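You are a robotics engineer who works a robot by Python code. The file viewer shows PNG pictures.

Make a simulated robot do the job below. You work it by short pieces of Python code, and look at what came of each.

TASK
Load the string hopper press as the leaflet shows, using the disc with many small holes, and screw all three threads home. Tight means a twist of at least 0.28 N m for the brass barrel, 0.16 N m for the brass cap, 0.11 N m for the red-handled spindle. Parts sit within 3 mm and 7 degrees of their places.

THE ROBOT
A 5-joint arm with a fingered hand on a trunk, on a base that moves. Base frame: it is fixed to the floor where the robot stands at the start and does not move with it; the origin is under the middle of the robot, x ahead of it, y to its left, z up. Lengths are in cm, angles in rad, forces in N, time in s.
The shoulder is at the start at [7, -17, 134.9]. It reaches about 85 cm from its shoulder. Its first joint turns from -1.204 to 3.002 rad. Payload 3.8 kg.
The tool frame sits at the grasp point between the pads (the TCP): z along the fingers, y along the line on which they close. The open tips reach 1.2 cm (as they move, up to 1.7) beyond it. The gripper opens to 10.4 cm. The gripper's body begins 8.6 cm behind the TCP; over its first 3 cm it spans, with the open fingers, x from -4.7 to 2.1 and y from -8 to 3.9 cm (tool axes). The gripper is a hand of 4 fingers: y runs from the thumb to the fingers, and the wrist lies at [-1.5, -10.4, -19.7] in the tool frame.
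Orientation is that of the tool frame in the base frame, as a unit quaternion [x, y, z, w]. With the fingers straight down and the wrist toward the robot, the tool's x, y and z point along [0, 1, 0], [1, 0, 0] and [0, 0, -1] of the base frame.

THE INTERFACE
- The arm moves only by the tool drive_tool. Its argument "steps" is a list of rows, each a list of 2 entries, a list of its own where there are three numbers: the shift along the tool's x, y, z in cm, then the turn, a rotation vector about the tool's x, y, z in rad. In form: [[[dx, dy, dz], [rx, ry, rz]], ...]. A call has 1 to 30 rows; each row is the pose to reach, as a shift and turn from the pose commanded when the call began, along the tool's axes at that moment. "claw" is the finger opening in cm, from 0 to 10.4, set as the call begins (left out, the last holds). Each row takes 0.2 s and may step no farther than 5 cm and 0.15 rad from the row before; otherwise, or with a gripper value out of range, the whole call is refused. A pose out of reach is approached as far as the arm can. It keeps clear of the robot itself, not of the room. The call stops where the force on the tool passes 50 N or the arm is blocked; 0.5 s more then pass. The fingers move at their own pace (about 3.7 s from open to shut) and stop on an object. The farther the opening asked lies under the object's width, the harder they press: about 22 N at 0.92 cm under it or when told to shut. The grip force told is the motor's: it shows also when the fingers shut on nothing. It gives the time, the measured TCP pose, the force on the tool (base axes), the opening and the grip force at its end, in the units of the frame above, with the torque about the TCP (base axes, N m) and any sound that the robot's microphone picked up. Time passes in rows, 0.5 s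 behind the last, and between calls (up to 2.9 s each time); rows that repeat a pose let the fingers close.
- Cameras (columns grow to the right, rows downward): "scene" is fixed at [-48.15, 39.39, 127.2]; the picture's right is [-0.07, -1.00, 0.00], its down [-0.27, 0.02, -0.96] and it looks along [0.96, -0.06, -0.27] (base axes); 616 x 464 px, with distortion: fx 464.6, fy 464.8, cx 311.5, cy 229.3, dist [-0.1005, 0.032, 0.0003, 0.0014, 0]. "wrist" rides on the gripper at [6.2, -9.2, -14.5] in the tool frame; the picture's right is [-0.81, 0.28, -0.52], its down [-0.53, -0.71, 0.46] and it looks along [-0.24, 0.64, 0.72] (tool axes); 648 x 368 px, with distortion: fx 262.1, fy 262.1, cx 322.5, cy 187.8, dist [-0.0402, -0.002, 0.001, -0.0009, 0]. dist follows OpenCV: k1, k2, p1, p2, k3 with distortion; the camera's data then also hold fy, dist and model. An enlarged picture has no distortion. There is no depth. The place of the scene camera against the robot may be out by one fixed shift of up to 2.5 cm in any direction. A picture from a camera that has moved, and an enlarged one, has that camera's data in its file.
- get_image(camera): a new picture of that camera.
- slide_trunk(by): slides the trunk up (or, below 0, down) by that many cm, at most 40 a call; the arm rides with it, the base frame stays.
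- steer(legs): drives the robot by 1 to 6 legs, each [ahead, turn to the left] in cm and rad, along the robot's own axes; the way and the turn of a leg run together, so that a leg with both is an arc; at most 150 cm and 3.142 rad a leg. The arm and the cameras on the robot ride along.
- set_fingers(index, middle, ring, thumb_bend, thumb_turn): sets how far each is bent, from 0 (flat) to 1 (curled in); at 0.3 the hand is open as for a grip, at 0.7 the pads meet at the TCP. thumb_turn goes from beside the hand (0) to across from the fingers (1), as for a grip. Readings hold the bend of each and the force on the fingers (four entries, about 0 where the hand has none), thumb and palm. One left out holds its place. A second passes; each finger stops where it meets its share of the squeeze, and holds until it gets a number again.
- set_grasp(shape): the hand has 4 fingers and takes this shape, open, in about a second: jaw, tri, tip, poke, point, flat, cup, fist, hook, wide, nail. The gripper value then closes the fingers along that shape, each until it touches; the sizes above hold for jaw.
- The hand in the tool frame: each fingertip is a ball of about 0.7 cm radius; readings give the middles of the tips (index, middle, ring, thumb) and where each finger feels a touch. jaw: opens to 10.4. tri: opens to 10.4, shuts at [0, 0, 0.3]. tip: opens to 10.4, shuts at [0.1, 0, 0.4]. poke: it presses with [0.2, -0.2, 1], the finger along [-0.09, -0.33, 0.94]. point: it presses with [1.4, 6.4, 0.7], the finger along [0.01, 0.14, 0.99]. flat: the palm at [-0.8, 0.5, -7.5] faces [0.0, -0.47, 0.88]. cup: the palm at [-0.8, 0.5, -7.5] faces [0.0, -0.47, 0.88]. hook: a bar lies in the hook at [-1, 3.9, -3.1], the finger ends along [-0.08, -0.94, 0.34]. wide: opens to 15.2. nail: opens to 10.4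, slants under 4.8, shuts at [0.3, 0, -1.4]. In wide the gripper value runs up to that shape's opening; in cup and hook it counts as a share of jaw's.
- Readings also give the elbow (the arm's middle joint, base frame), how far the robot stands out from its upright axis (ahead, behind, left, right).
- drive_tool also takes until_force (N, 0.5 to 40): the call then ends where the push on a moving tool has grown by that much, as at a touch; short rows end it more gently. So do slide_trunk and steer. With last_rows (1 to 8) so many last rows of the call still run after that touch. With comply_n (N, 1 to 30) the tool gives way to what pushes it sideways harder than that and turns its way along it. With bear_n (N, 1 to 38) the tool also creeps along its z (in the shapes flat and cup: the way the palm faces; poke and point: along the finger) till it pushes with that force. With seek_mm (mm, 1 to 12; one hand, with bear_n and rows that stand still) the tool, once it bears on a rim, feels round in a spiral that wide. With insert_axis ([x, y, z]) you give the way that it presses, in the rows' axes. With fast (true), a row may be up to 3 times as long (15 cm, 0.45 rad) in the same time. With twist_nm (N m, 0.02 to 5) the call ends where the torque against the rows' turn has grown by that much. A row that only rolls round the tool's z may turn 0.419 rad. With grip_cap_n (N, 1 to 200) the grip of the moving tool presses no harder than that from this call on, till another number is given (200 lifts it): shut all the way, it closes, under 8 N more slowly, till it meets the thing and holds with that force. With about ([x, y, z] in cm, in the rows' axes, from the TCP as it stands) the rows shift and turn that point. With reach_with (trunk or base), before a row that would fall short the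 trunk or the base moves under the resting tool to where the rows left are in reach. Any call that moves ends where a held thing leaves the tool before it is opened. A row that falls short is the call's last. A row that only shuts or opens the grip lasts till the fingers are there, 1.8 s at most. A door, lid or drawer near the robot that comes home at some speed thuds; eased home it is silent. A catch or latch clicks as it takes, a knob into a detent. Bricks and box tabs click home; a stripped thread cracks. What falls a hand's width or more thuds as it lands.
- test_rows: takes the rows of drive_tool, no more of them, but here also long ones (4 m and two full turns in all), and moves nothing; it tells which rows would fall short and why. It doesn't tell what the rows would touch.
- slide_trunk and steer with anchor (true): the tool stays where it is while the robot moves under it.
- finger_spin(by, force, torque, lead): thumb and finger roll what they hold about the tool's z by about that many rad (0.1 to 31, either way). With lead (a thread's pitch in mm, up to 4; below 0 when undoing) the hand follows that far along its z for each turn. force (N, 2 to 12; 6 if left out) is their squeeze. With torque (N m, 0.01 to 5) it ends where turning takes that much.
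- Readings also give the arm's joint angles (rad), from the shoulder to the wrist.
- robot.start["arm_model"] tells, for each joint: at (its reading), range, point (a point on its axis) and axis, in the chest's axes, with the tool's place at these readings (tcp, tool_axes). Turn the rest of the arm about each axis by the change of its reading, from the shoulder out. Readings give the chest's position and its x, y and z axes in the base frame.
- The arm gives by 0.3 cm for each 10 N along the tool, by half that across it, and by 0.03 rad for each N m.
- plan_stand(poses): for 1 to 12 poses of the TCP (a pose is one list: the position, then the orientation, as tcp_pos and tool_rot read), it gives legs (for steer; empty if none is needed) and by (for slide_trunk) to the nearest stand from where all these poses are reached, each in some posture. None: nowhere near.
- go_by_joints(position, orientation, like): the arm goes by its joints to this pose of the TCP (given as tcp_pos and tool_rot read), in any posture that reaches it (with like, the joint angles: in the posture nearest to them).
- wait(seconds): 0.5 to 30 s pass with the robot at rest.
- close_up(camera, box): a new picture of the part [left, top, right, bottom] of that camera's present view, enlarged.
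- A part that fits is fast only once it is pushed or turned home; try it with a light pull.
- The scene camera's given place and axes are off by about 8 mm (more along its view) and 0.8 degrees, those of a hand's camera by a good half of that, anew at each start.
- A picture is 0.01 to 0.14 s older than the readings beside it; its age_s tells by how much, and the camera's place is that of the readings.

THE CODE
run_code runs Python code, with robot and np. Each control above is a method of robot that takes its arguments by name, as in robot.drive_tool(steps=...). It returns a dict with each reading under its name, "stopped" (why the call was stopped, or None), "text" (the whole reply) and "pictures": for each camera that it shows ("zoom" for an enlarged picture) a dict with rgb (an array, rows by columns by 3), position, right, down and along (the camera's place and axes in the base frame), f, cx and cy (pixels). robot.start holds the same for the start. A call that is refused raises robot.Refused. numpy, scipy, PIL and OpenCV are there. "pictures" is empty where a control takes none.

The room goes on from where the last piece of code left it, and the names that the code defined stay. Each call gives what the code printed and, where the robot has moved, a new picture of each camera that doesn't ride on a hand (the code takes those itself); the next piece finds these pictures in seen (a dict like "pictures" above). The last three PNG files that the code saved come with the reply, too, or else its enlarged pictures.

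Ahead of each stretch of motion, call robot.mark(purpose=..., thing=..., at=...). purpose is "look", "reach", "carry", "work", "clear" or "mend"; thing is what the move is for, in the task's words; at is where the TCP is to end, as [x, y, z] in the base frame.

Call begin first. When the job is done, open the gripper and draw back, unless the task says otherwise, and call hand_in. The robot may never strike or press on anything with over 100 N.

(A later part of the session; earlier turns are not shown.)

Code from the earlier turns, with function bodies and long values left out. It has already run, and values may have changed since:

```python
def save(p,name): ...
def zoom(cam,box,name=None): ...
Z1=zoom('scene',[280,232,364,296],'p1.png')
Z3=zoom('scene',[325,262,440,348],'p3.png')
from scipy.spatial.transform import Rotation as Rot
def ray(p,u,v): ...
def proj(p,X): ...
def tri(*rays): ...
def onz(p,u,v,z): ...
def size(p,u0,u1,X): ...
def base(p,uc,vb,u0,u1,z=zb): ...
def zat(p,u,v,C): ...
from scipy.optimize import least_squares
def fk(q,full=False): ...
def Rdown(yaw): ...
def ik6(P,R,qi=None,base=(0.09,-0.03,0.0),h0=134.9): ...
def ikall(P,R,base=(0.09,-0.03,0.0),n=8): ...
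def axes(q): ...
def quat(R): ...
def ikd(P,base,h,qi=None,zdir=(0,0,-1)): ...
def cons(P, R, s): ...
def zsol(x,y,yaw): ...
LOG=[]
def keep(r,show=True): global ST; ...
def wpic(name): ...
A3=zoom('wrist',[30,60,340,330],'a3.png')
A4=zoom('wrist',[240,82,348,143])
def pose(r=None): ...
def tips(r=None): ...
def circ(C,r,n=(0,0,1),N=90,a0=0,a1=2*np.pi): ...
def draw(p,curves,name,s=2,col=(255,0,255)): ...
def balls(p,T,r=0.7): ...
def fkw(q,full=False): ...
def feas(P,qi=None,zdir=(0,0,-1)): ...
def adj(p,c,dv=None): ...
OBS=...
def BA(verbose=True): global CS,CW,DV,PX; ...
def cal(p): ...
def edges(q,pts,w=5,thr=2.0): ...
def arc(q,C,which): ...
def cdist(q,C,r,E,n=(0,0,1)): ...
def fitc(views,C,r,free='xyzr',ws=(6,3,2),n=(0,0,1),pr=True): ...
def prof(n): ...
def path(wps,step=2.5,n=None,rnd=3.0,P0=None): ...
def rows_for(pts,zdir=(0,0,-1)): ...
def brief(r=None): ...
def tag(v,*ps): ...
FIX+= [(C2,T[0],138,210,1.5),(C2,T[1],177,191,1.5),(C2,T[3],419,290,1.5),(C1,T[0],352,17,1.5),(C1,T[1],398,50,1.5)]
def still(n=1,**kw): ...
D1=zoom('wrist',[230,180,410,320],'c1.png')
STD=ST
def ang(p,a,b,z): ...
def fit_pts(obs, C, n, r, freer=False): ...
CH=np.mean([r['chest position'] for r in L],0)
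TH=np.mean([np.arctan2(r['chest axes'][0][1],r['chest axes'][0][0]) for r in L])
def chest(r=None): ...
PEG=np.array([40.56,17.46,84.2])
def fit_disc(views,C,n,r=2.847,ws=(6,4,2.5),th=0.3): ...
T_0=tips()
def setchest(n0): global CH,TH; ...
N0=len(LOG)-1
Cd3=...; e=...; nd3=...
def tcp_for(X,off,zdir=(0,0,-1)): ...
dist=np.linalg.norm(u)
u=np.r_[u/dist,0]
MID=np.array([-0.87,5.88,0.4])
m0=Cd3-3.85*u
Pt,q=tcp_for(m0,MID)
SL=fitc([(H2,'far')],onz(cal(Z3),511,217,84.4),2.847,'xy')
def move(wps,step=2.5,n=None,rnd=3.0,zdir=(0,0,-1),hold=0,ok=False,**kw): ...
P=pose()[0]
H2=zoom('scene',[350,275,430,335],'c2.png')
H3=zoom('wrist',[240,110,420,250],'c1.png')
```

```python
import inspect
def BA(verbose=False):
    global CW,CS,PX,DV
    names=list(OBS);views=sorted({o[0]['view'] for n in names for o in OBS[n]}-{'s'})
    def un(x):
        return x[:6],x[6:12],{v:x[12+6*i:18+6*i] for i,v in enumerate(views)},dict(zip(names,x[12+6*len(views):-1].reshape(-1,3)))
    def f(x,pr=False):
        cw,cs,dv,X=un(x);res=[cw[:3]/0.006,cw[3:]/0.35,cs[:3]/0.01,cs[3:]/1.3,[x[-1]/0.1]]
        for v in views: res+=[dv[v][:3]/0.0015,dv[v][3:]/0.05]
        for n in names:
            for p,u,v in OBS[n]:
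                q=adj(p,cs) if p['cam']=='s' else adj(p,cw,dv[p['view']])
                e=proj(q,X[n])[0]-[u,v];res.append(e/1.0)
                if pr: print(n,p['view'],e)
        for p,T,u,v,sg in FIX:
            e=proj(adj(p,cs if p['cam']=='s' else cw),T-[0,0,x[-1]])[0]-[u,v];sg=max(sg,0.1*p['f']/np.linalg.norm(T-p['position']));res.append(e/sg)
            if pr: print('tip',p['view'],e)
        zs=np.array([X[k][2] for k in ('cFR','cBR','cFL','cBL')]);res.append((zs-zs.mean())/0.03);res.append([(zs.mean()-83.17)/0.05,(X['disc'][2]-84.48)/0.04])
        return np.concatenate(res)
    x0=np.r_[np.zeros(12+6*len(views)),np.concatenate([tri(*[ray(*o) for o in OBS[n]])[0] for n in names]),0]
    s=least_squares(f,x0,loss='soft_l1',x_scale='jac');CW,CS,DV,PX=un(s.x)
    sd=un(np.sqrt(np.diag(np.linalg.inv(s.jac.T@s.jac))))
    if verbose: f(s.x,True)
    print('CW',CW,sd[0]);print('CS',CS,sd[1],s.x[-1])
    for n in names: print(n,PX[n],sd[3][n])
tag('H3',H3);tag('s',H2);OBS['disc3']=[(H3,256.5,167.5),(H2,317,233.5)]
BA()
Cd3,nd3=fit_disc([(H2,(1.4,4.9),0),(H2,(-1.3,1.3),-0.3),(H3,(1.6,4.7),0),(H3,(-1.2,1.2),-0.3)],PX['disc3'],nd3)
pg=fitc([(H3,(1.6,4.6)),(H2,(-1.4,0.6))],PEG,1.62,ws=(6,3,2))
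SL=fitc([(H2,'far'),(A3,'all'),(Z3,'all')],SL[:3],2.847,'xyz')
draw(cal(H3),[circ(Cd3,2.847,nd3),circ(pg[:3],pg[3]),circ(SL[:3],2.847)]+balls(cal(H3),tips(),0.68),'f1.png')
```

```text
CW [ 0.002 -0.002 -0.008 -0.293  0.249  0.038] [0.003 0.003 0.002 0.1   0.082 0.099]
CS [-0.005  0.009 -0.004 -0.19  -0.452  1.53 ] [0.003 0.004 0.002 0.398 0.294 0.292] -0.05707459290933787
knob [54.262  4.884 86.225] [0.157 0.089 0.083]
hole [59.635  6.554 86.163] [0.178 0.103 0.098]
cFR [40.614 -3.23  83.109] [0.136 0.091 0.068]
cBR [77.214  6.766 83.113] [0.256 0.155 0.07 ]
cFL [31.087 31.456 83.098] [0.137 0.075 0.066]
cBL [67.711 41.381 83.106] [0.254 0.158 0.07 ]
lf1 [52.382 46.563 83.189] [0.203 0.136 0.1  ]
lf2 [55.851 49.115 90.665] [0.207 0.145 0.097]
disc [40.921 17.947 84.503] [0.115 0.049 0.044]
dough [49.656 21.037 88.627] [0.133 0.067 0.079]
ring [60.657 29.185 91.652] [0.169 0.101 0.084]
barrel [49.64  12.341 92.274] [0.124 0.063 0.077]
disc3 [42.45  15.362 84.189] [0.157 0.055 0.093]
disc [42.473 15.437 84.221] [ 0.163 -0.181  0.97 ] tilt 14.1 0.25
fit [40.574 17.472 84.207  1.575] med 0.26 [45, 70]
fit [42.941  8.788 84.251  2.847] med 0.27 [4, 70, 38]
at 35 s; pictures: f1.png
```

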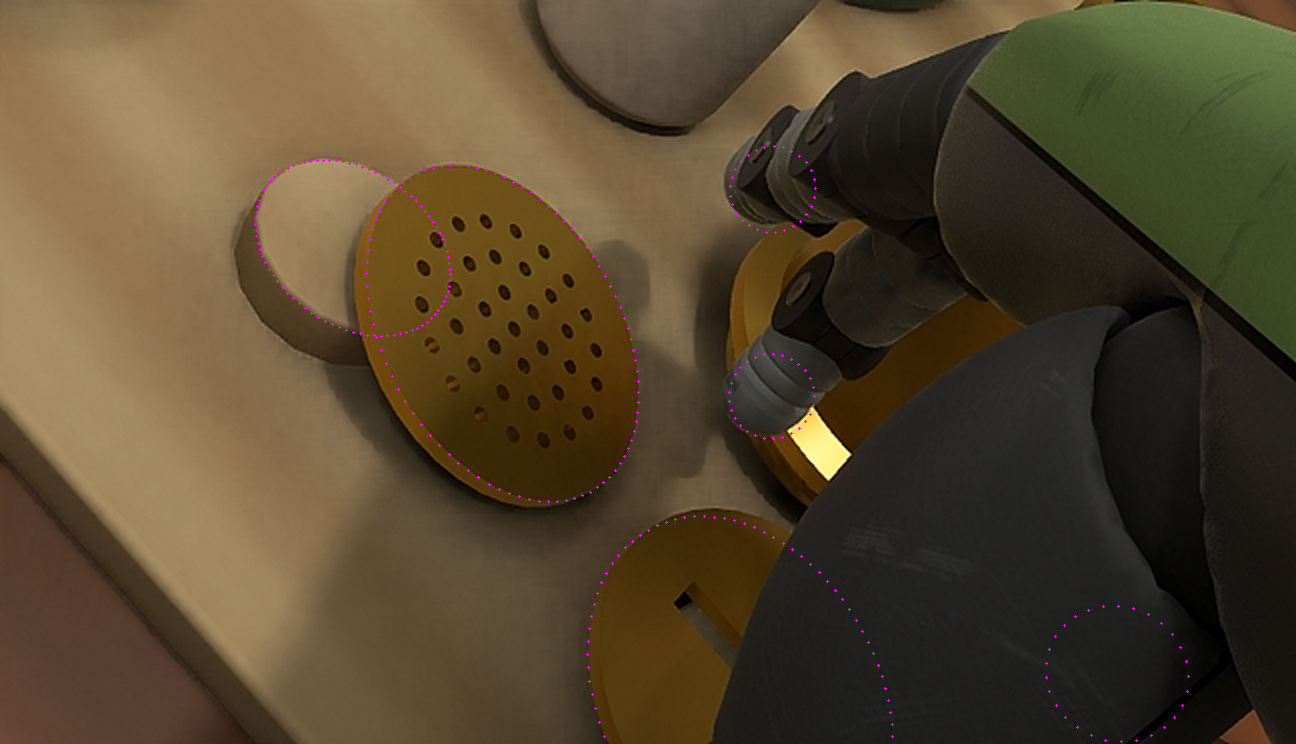

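```python
PEG=np.array([pg[0],pg[1],84.18]);u=PEG[:2]-Cd3[:2];dist=np.linalg.norm(u);u=np.r_[u/dist,0]
def fp(d,z):
    X=PEG-d*u;X[2]=z;return tcp_for(X,MID+[0,0.1,0])[0]
r=move([fp(6.35,84.0)],n=3);print(tips()[1],np.linalg.norm((tips()[1]-PEG)[:2]))
r=move([fp(4.25,83.98)],n=6);print(tips()[1],np.linalg.norm((tips()[1]-PEG)[:2]))
H2=zoom('scene',[350,275,430,335],'c2.png');H3=zoom('wrist',[240,110,420,250],'c1.png')
```

```text
t 36.5 stopped None P [39.42  9.84 84.51] z [-0.001 -0.002 -1.   ] yaw 0.633 F [0.3, 0.2, 0.0] T [0.02, -0.06, 0.01]
grip_width: 12.86 | grasp_force: 0.2 | shape: fingers | bend: [0.11, 0.3, 0.95, 0.3, 0.97] | finger forces: [0.0, 0.6, 0.0, 0.0, 0.0, 0.0] | fingertips: [[0.87, 8.28, -1.11], [-0.92, 5.94, 0.43], [-2.58, -0.71, -5.52], [0.03, -5.92, 0.21]] | touch: [-, [-1.23, 6.19, 1.17], -, -] | joint angles: [-0.393, 0.183, 0.0, 2.115, 0.0, -1.093, 0.284] | joints allow a turn about the tool's z of: [0.0, 0.0]
[44.754 12.61  84.07 ] 6.411182526063784
t 37.9 stopped None P [38.36 11.33 84.29] z [ 0.001  0.006 -1.   ] yaw 0.682 F [0.1, -0.8, 0.8] T [0.0, -0.01, -0.05]
grip_width: 12.86 | grasp_force: 0.3 | shape: fingers | bend: [0.11, 0.3, 0.95, 0.3, 0.97] | finger forces: [0.0, 0.7, 0.1, 0.0, 0.0, 0.1] | fingertips: [[0.87, 8.28, -1.11], [-0.92, 5.94, 0.43], [-2.58, -0.71, -5.52], [0.03, -5.92, 0.21]] | touch: [-, [-0.5, 5.94, 1.0], -, -] | joint angles: [-0.386, 0.127, 0.0, 2.114, 0.0, -1.084, 0.199] | joints allow a turn about the tool's z of: [0.0, 0.0]
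[43.552 14.362 83.883] 4.305025536365367
at 38 s; pictures: scene, c2.png, c1.png
```

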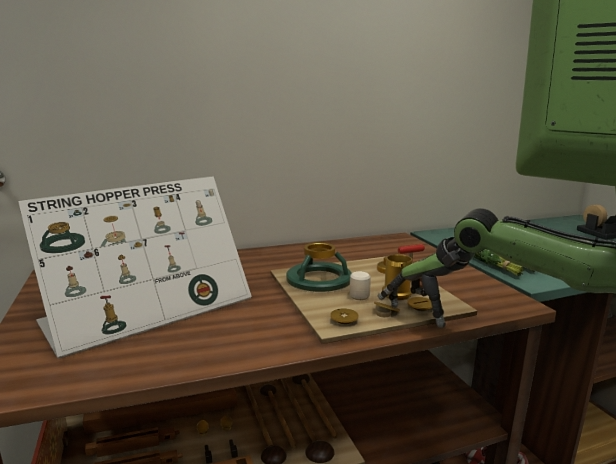

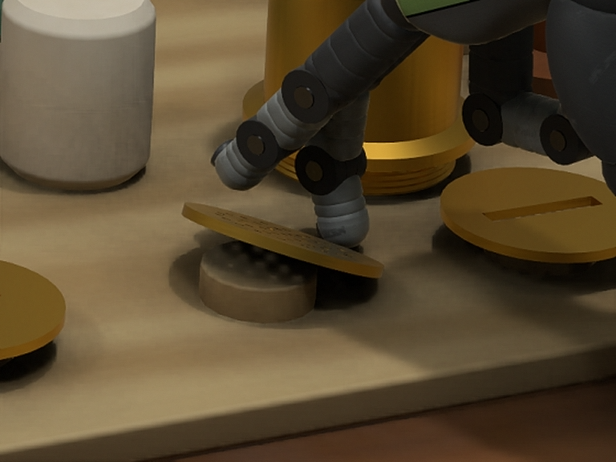

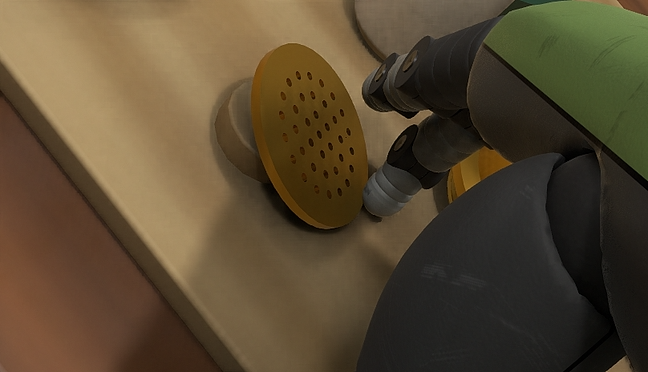

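```python
Cd3,nd3,e=fit_pts([(H2,[(185,202),(210,204),(250,213),(300,231),(350,249),(383,264),(370,266),(330,256),(280,240),(230,223),(200,210)],0),
 (H3,[(262,90),(268,58),(292,43),(320,57),(348,92),(364,135),(368,170),(360,205),(335,227),(305,213),(280,175),(266,130)],0)],[41.4,16.6,84.7],[0.28,-0.28,1],2.847);print(Cd3,nd3,e,np.degrees(np.arccos(nd3[2])))
cm=Cd3-0.15*nd3;print(cm-PEG,np.linalg.norm((cm-PEG)[:2]))
```

```text
[41.445 16.547 84.7  ] [ 0.277 -0.311  0.909] 0.49098543732073724 24.60542692020244
[ 0.83  -0.878  0.384] 1.207585860522235
at 38 s; pictures: none, as the robot has not moved
```

```python
r=move([fp(4.6,84.05),fp(4.9,84.35)],n=3,rnd=0.2);print(tips()[1],np.linalg.norm((tips()[1]-PEG)[:2]))
H2=zoom('scene',[350,275,430,335],'c0.png');H3=zoom('wrist',[240,110,420,250])
c=PEG-1.07*u;c[2]=84.5
Cd3,nd3=fit_disc([(H2,(1.4,4.9),0),(H2,(-1.3,1.3),-0.3),(H3,(1.6,4.7),0),(H3,(-1.2,1.2),-0.3)],c,[0,0,1.],ws=(8,5,3))
draw(cal(H2),[circ(Cd3,2.847,nd3)],'c0.png',s=1.5);draw(cal(H3),[circ(Cd3,2.847,nd3)],'c1.png',s=1.5)
```

```text
t 38.8 stopped None P [38.58 10.89 84.75] z [ 0.    -0.004 -1.   ] yaw 0.67 F [0.8, -0.6, 0.4] T [0.0, 0.01, 0.0]
grip_width: 12.86 | grasp_force: 0.0 | shape: fingers | bend: [0.11, 0.3, 0.95, 0.3, 0.97] | finger forces: [0.0, 0.0, 0.0, 0.0, 0.0, 0.0] | fingertips: [[0.87, 8.28, -1.11], [-0.92, 5.94, 0.43], [-2.58, -0.71, -5.52], [0.03, -5.92, 0.21]] | joint angles: [-0.384, 0.143, 0.0, 2.128, 0.0, -1.107, 0.218] | joints allow a turn about the tool's z of: [0.0, 0.0]
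[43.806 13.857 84.307] 4.848670190359122
disc [40.868 16.709 84.914] [-0.009 -0.028  1.   ] tilt 1.7 0.88
at 39 s; pictures: scene, c0.png, c1.png
```

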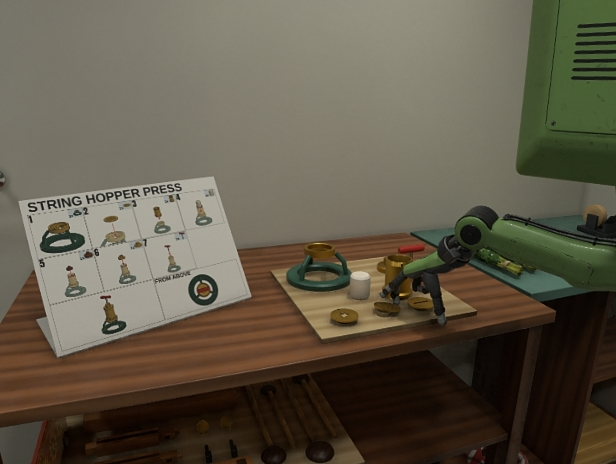

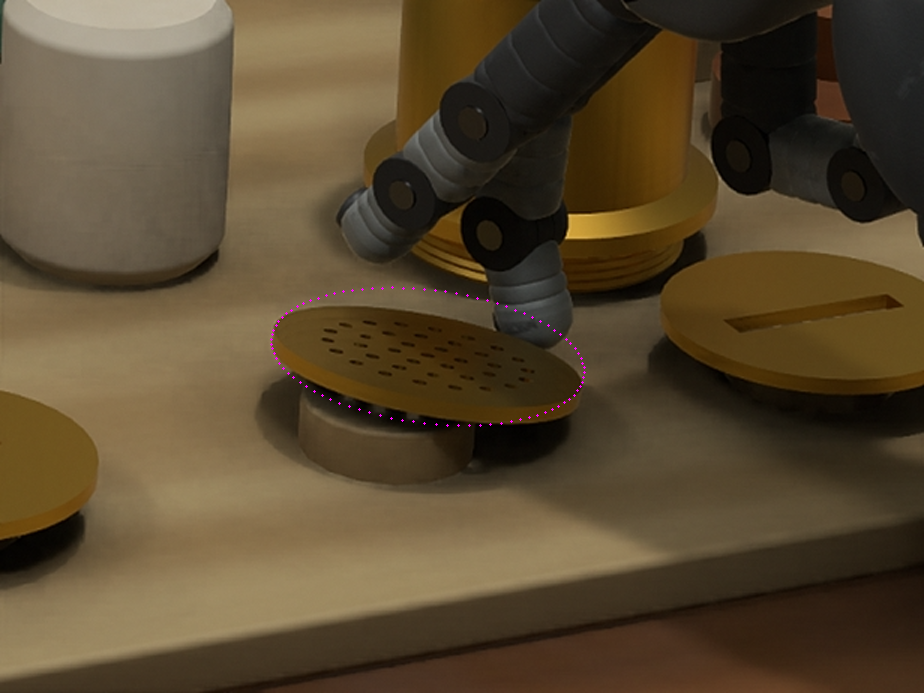

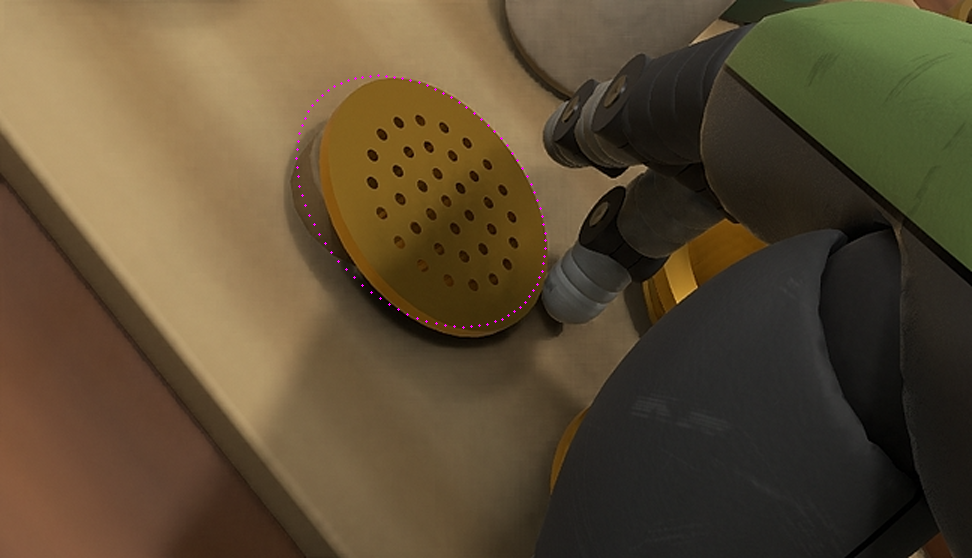

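```python
H2=zoom('scene',[350,275,430,335],'c0.png');H3=zoom('wrist',[240,110,420,250])
Cd3,nd3=fit_disc([(H2,(1.4,4.9),0),(H2,(-1.3,1.3),-0.3),(H3,(1.6,4.7),0),(H3,(-1.2,1.2),-0.3)],c,[0,0,1.],ws=(8,5,3))
draw(cal(H2),[circ(Cd3,2.847,nd3)],'c0.png',s=1.5);draw(cal(H3),[circ(Cd3,2.847,nd3)],'c1.png',s=1.5)
```

```text
disc [40.937 16.695 84.879] [-0.007 -0.031  0.999] tilt 1.8 1.0
at 39 s; pictures: c0.png, c1.png
```

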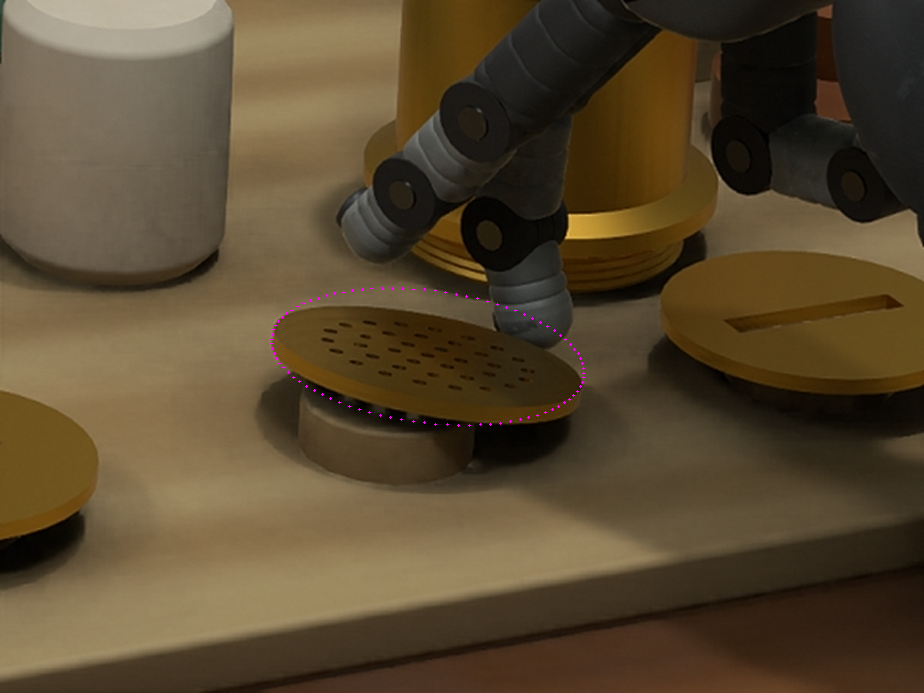

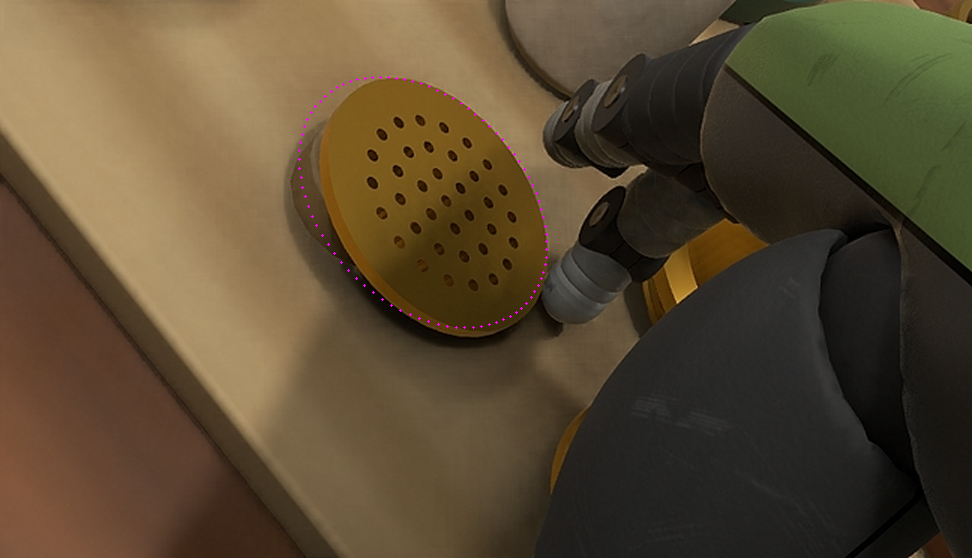

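```python
k=1/1.5
Cd3,nd3,e=fit_pts([(H2,np.array([(274,335),(290,313),(335,306),(400,311),(470,325),(530,343),(572,365),(582,385),(560,402),(500,408),(420,398),(340,376),(290,354)])*k,0),
 (H3,np.array([(328,150),(338,105),(385,78),(440,90),(495,130),(535,190),(548,250),(535,305),(480,332),(420,309),(365,255),(336,200)])*k,0)],[41.4,16.6,84.6],[0.15,-0.15,1],2.847);print(Cd3,nd3,e,np.degrees(np.arccos(nd3[2])))
cm=Cd3-0.15*nd3;print(cm-PEG,np.linalg.norm((cm-PEG)[:2]))
E=circ(Cd3,2.847,nd3,360);d=np.linalg.norm(E-tips()[1],axis=1);print(d.min(),E[d.argmin()],tips()[1],E[:,2].min())
```

```text
[41.422 16.604 84.641] [ 0.128 -0.131  0.983] 1.1669337219392624 10.54314923508465
[ 0.829 -0.848  0.314] 1.1859463607948268
0.858508830782142 [43.271 14.502 84.121] [43.806 13.857 84.307] 84.12029679199921
at 39 s; pictures: none, as the robot has not moved
```

```python
r=move([fp(5.3,84.35)],n=2);print(tips()[1],np.linalg.norm((tips()[1]-PEG)[:2]))
H2=zoom('scene',[350,275,430,335],'c0.png');H3=zoom('wrist',[240,110,420,250])
c=PEG-1.15*u;c[2]=84.5
Cd3,nd3=fit_disc([(H2,(1.4,4.9),0),(H2,(-1.3,1.3),-0.3),(H3,(1.6,4.7),0),(H3,(-1.2,1.2),-0.3)],c,[0,0,1.],ws=(8,5,3))
draw(cal(H2),[circ(Cd3,2.847,nd3)],'c0.png',s=1.5);draw(cal(H3),[circ(Cd3,2.847,nd3)],'c1.png',s=1.5)
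```

```text
t 39.6 stopped None P [38.87 10.72 84.78] z [-0.001 -0.002 -1.   ] yaw 0.658 F [0.0, -0.5, 0.3] T [-0.02, 0.03, 0.03]
grip_width: 12.86 | grasp_force: 0.1 | shape: fingers | bend: [0.11, 0.3, 0.95, 0.3, 0.97] | finger forces: [0.1, 0.0, 0.0, 0.0, 0.0, 0.0] | fingertips: [[0.87, 8.28, -1.11], [-0.92, 5.94, 0.43], [-2.58, -0.71, -5.52], [0.03, -5.92, 0.21]] | joint angles: [-0.384, 0.155, 0.0, 2.128, 0.0, -1.108, 0.239] | joints allow a turn about the tool's z of: [0.0, 0.0]
[44.133 13.623 84.34 ] 5.241849803359583
disc [41.145 16.665 84.706] [0.002 0.    1.   ] tilt 0.1 0.3
at 40 s; pictures: scene, c0.png, c1.png
```

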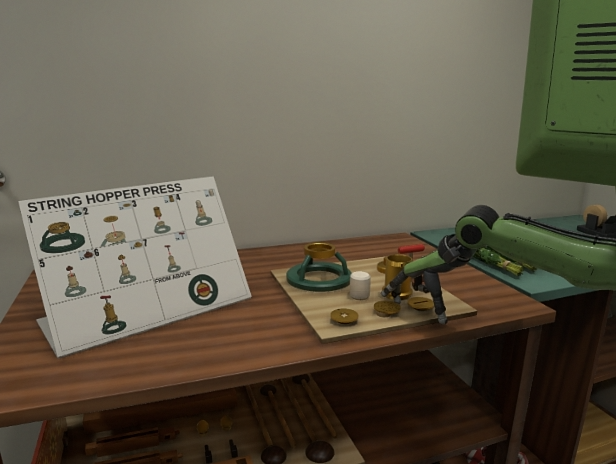

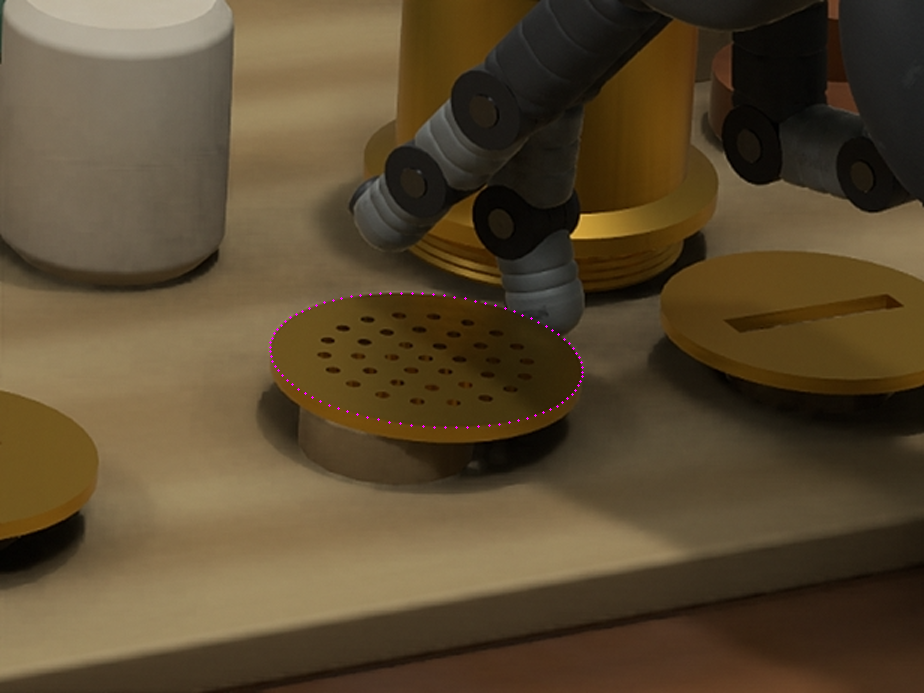

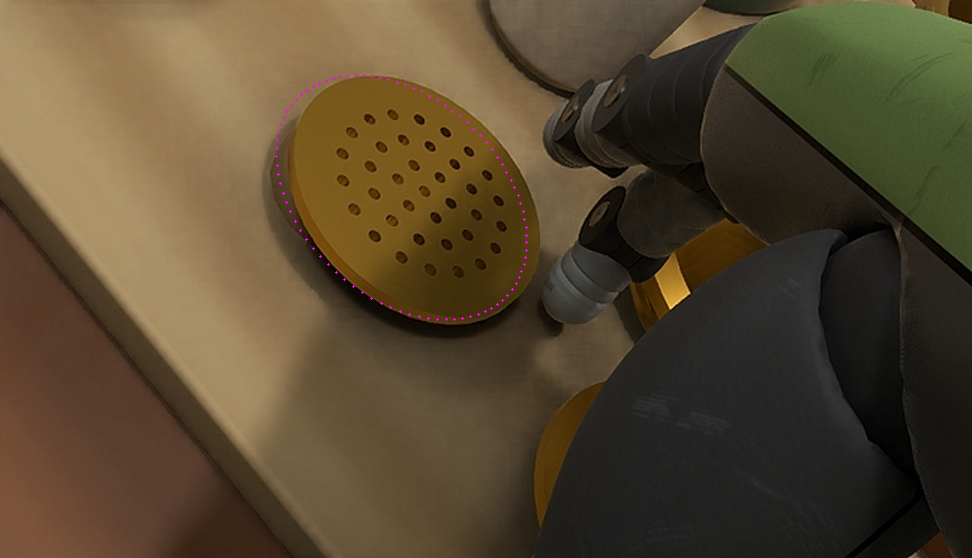

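```python
c,e=tri(ray(cal(H2),426/1.5,358/1.5),ray(cal(H3),424/1.5,191/1.5));print(c,e)
dc=fitc([(H2,'far'),(H3,'far')],c,2.847,'xyz',ws=(4,3,2))
u=PEG[:2]-dc[:2];dist=np.linalg.norm(u);u=np.r_[u/dist,0];print(dist,u)
r=move([fp(dist+3.65,84.33),fp(3.6,84.33)],n=5,rnd=0.2);print(tips()[1],np.linalg.norm((tips()[1]-PEG)[:2]))
H2=zoom('scene',[350,275,430,335],'c0.png');H3=zoom('wrist',[240,110,420,250],'c1.png')
```

```text
[41.54  16.596 84.585] [0.08, 0.08]
fit [41.649 16.681 84.606  2.847] med 0.33 [45, 70]
1.334034533501204 [-0.806  0.592  0.   ]
t 40.9 stopped None P [38.51 12.03 84.67] z [-0.001 -0.002 -1.   ] yaw 0.693 F [0.8, 0.2, 0.0] T [-0.01, 0.03, 0.0]
grip_width: 12.86 | grasp_force: 0.1 | shape: fingers | bend: [0.11, 0.3, 0.95, 0.3, 0.97] | finger forces: [0.0, 0.0, 0.1, 0.0, 0.0, 0.1] | fingertips: [[0.87, 8.28, -1.11], [-0.92, 5.94, 0.43], [-2.58, -0.71, -5.52], [0.03, -5.92, 0.21]] | joint angles: [-0.36, 0.112, 0.0, 2.114, 0.0, -1.115, 0.175] | joints allow a turn about the tool's z of: [0.0, 0.0]
[43.668 15.115 84.23 ] 3.8895551077032473
at 41 s; pictures: scene, c0.png, c1.png
```

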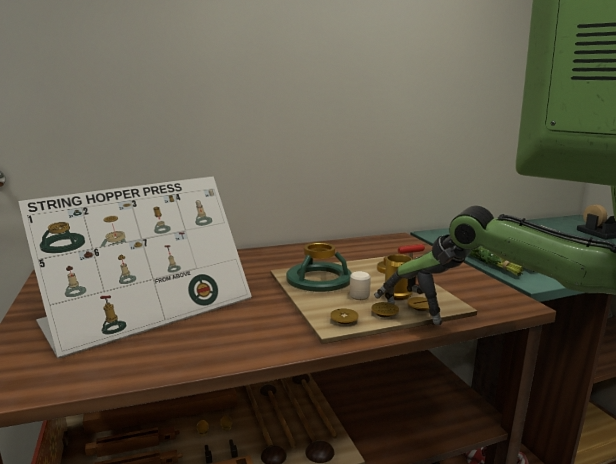

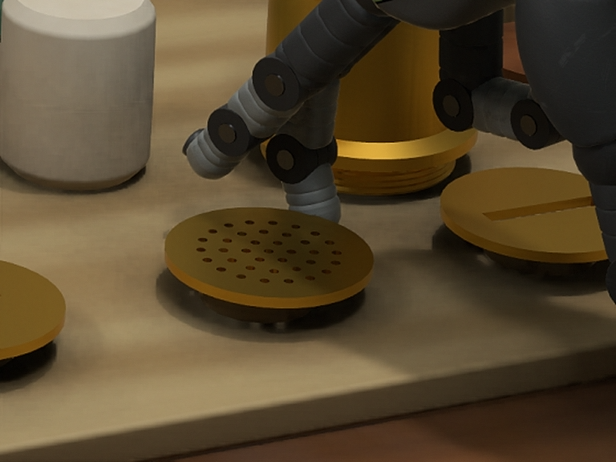

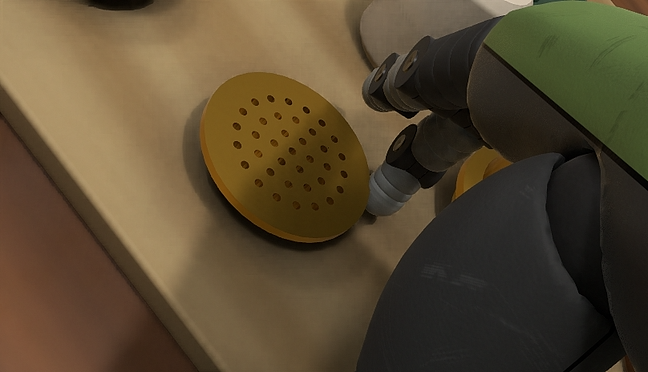

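```python
c,e=tri(ray(cal(H2),269,250),ray(cal(H3),293,151.5));print(c,e)
dc=fitc([(H2,'far'),(H3,'far')],c,2.847,'xyz',ws=(4,3,2))
robot.mark(purpose='reach',thing='disc with many small holes',at=[dc[0],dc[1],84.55])
P=pose()[0]
r=move([[P[0]+0.4,P[1]-0.25,87.2],[dc[0],dc[1],87.2],[dc[0],dc[1],85.2]],n=11,rnd=1.2,claw=6.7)
print(tips())
I1=zoom('wrist',[230,180,410,320],'c1.png');I2=zoom('scene',[345,272,425,332],'c2.png');STI=ST
```

```text
[40.639 17.185 84.624] [0.01, 0.01]
fit [40.615 17.216 84.609  2.847] med 0.26 [70, 69]
t 43.6 stopped None P [40.46 17.35 85.27] z [-0.002  0.001 -1.   ] yaw 0.752 F [-0.3, -0.3, 0.4] T [-0.02, 0.0, 0.0]
grip_width: 6.8 | grasp_force: 0.0 | shape: tri | bend: [0.44, 0.44, 0.95, 0.43, 0.99] | finger forces: [0.0, 0.0, 0.0, 0.0, 0.0, 0.1] | fingertips: [[0.8, 3.99, 0.37], [-0.91, 4.1, 0.39], [-2.58, -0.71, -5.52], [0.05, -4.14, 0.29]] | joint angles: [-0.197, 0.033, 0.0, 2.012, 0.0, -1.171, 0.058] | joints allow a turn about the tool's z of: [0.0, 0.0]
[[42.827 20.66  84.898]
 [44.076 19.486 84.875]
 [41.714 14.976 90.786]
 [37.401 14.559 84.983]]
at 44 s; pictures: scene, c1.png, c2.png
```

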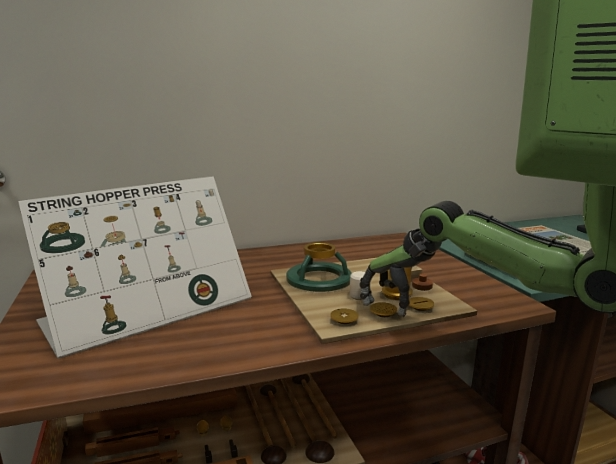

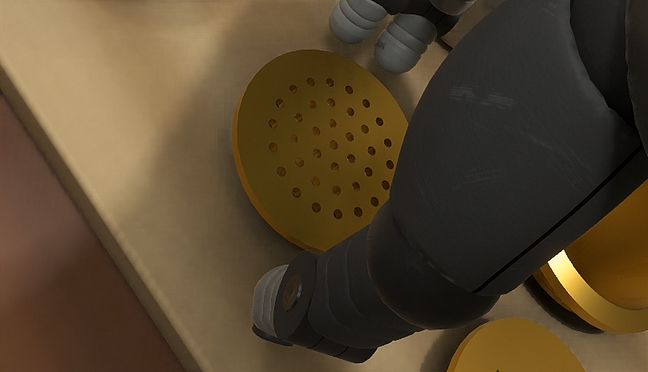

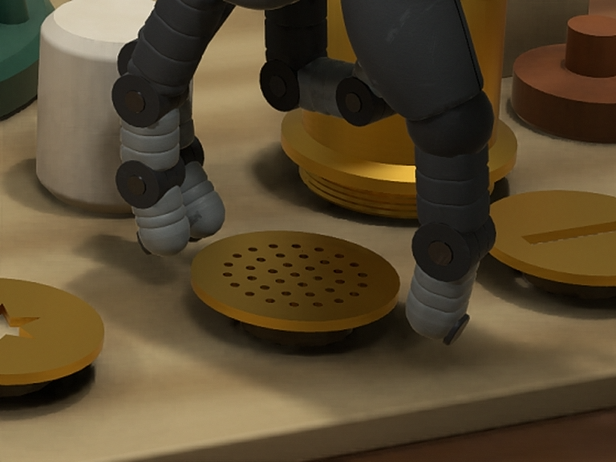

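```python
dc=fitc([(I2,'far'),(I1,(2.4,4.5))],dc[:3],2.847,'xyz',ws=(6,3,2))
P,R=pose();print('disc in tool',R.T@(dc[:3]-P))
r=move([[dc[0],dc[1],84.52]],n=2,claw=6.3)
r=still(2,claw=5.35,grip_cap_n=200)
print(tips())
J1=zoom('wrist',[230,180,410,320],'c1.png');J2=zoom('scene',[345,272,425,332],'c2.png');STJ=ST
```

```text
fit [41.052 17.437 84.391  2.847] med 0.26 [69, 21]
disc in tool [-0.342  0.493  0.878]
t 45.0 stopped None P [41.1  17.4  84.52] z [ 0.004 -0.002 -1.   ] yaw 0.75 F [-0.1, -0.4, -0.3] T [-0.05, 0.0, 0.01]
grip_width: 6.34 | grasp_force: 0.0 | shape: tri | bend: [0.46, 0.46, 0.95, 0.45, 0.99] | finger forces: [0.0, 0.0, 0.0, 0.0, 0.0, 0.0] | fingertips: [[0.83, 3.86, 0.38], [-0.91, 3.77, 0.34], [-2.58, -0.71, -5.52], [-0.01, -3.91, 0.28]] | joint angles: [-0.187, 0.042, 0.0, 1.976, 0.0, -1.145, 0.063] | joints allow a turn about the tool's z of: [0.0, 0.0]
t 46.3 stopped None P [41.1  17.4  84.52] z [ 0.004 -0.002 -1.   ] yaw 0.75 F [0.8, -0.6, 0.1] T [0.01, 0.01, 0.01]
mean force: [-0.05, -0.22, 0.26] | grip_width: 5.2 | grasp_force: 1.2 | shape: tri | bend: [0.5, 0.51, 0.99, 0.49, 1.0] | finger forces: [1.9, 1.1, 0.0, 0.1, 2.7, 0.0] | fingertips: [[0.88, 3.28, 0.41], [-0.84, 3.24, 0.38], [-2.48, -0.67, -6.12], [0.01, -3.53, 0.33]] | touch: [[0.69, 2.74, 0.41], [-0.69, 2.58, 0.45], -, [0.06, -2.87, 0.29]] | joint angles: [-0.187, 0.044, 0.0, 1.976, 0.0, -1.145, 0.063] | joints allow a turn about the tool's z of: [0.0, 0.0]
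[[42.902 20.279 84.112]
 [44.045 18.993 84.148]
 [42.278 15.138 90.648]
 [38.512 15.001 84.184]]
at 46 s; pictures: scene, c1.png, c2.png
```

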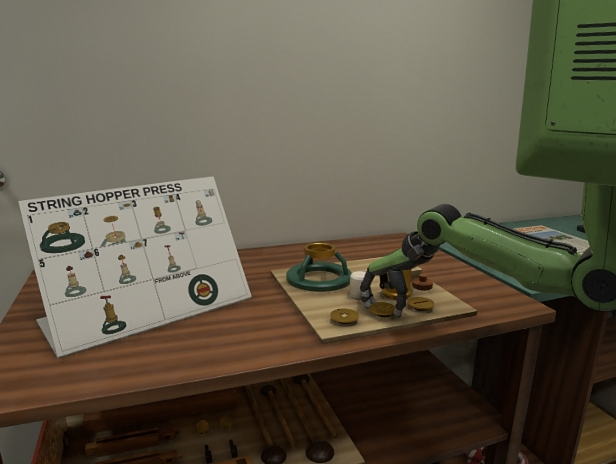

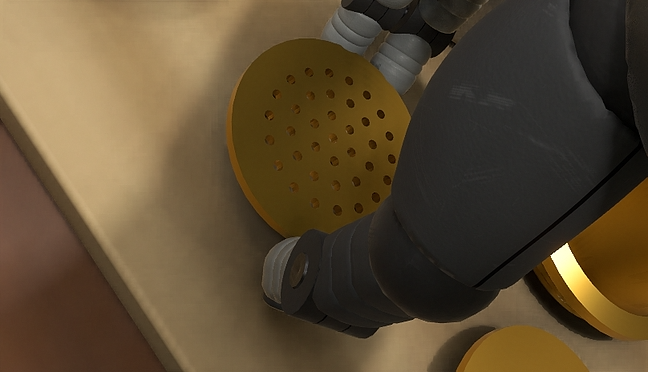

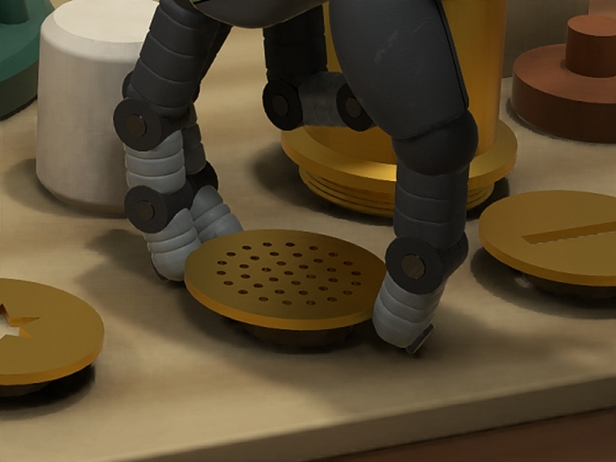

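```python
c,e=tri(ray(cal(J2),289,273),ray(cal(J1),333,142));P,R=pose();print(c,e,R.T@(c-P))
c,e=tri(ray(cal(I2),296,274),ray(cal(I1),334,145));print(c,e)
J3=zoom('wrist',[230,180,410,320],'c1.png');J4=zoom('scene',[345,272,425,332],'c2.png')
rg=fitc([(A4,'all'),(Z1,'all')],PX['ring']+[0.1,0,-0.05],3.8);RING=rg[:3].copy()
```

```text
[40.789 17.615 84.53 ] [0.05, 0.05] [ 0.369 -0.081 -0.012]
[40.689 17.581 84.637] [0.1, 0.1]
fit [60.759 29.194 91.604  3.805] med 0.25 [69, 70]
at 46 s; pictures: c1.png, c2.png
```

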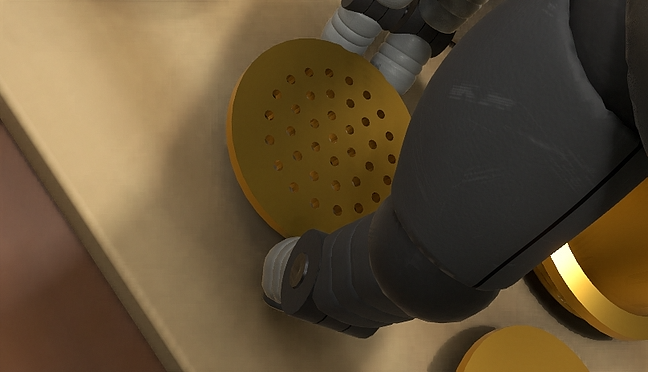

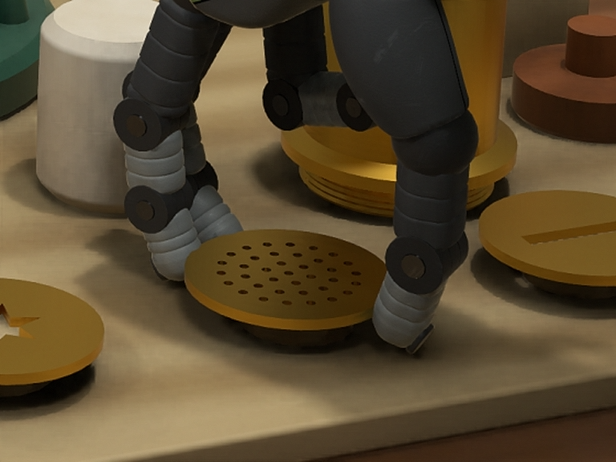

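```python
for p,uv,st in ((J1,(333,142),STJ),(D1,(342,152.5),STD)):
    P,R=pose(st);print(R.T@(onz(cal(p),*uv,84.5)-P))
J5=zoom('wrist',[275,180,383,241]);draw(cal(J5),balls(cal(J5),tips(),0.68),'f1.png')
J6=zoom('scene',[360,290,410,328]);draw(cal(J6),balls(cal(J6),tips(),0.68),'f2.png')
```

```text
[ 0.35  -0.115  0.019]
[-0.091 -0.085  0.35 ]
at 46 s; pictures: f1.png, f2.png
```

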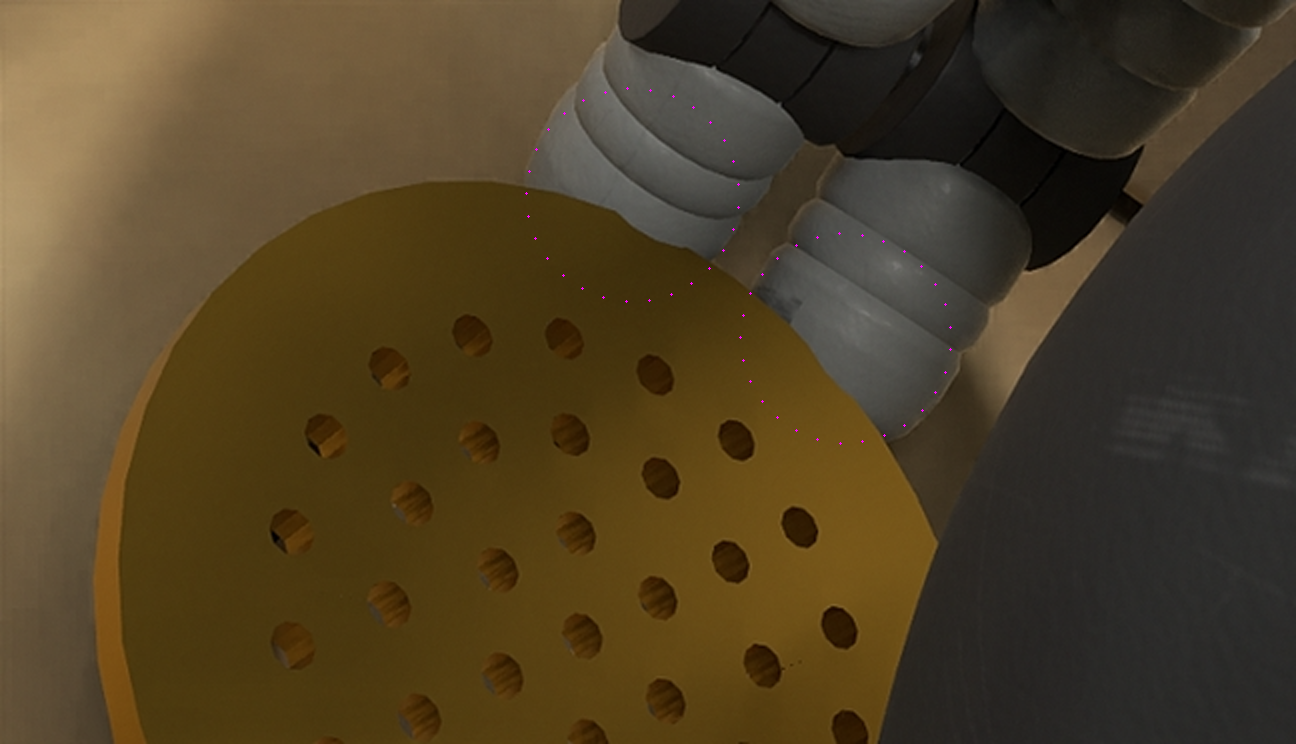

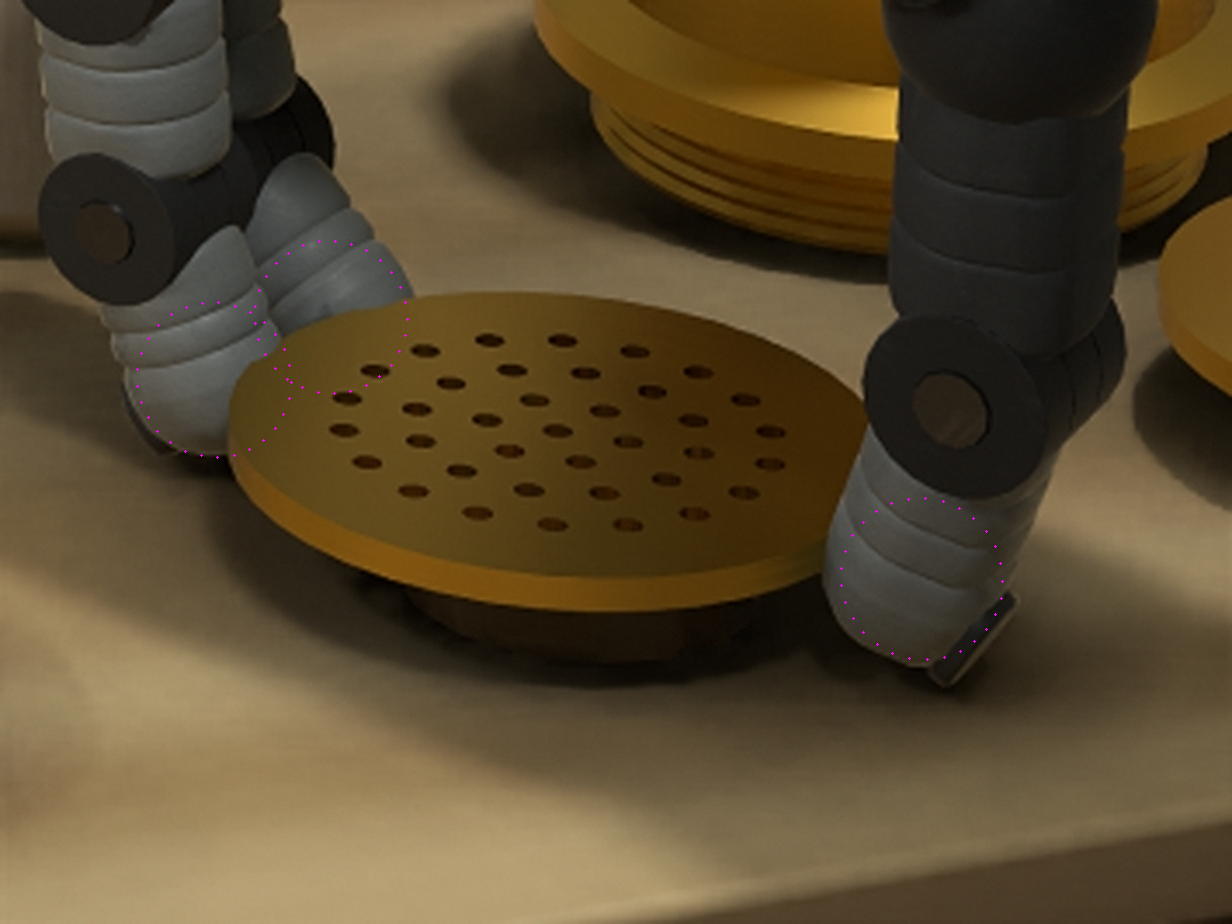

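```python
P,R=pose()
rows,_=rows_for([P,P+R@[0.2,-0.05,0],P+R@[0.37,-0.08,0]])
r=keep(robot.drive_tool(steps=rows,claw=6.1),False);brief()
K0=zoom('wrist',[230,180,410,320],'c0.png')
def holes(p):
    g=p['rgb'].astype(float);g=g[...,0]+g[...,1]
    return g
HP=np.array([[0,0]]+[[r_*np.cos(a),r_*np.sin(a)] for r_,n in ((0.62,6),(1.245,12),(1.87,18)) for a in np.arange(n)*2*np.pi/n])
def hole_pts(x,ph=(0,0,0)):
    Rm=Rot.from_rotvec([x[3],x[4],0]).as_matrix()@Rot.from_rotvec([0,0,x[5]]).as_matrix()
    return x[:3]+np.c_[HP,np.zeros(len(HP))]@Rm.T,Rm[:,2]
c=onz(cal(J1),333,142,84.5);d=onz(cal(J5),(657)/2,(597)/2,84.5)-onz(cal(J5),581/2,635/2,84.5);a0=np.arctan2(d[1],d[0]);print(a0,np.linalg.norm(d))
XD=np.r_[c,0,0,a0]
draw(cal(K0),[hole_pts(XD)[0]],'c0.png')
```

```text
t 47.4 stopped None P [40.86 17.56 84.47] z [ 0.002 -0.001 -1.   ] yaw 0.761 F [-0.5, 0.3, -0.8] T [-0.02, 0.02, -0.01]
grip_width: 6.25 | grasp_force: 0.1 | shape: tri | bend: [0.46, 0.47, 0.96, 0.45, 1.0] | finger forces: [0.0, 0.0, 0.1, 0.1, 0.1, 0.1] | fingertips: [[0.8, 3.76, 0.43], [-0.89, 3.76, 0.39], [-2.47, -0.69, -5.69], [-0.02, -3.87, 0.27]] | joint angles: [-0.188, 0.033, 0.0, 1.977, 0.0, -1.143, 0.049] | joints allow a turn about the tool's z of: [0.0, 0.0]
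0.10315928681304878 0.6219863515823247
at 47 s; pictures: scene, c0.png
```

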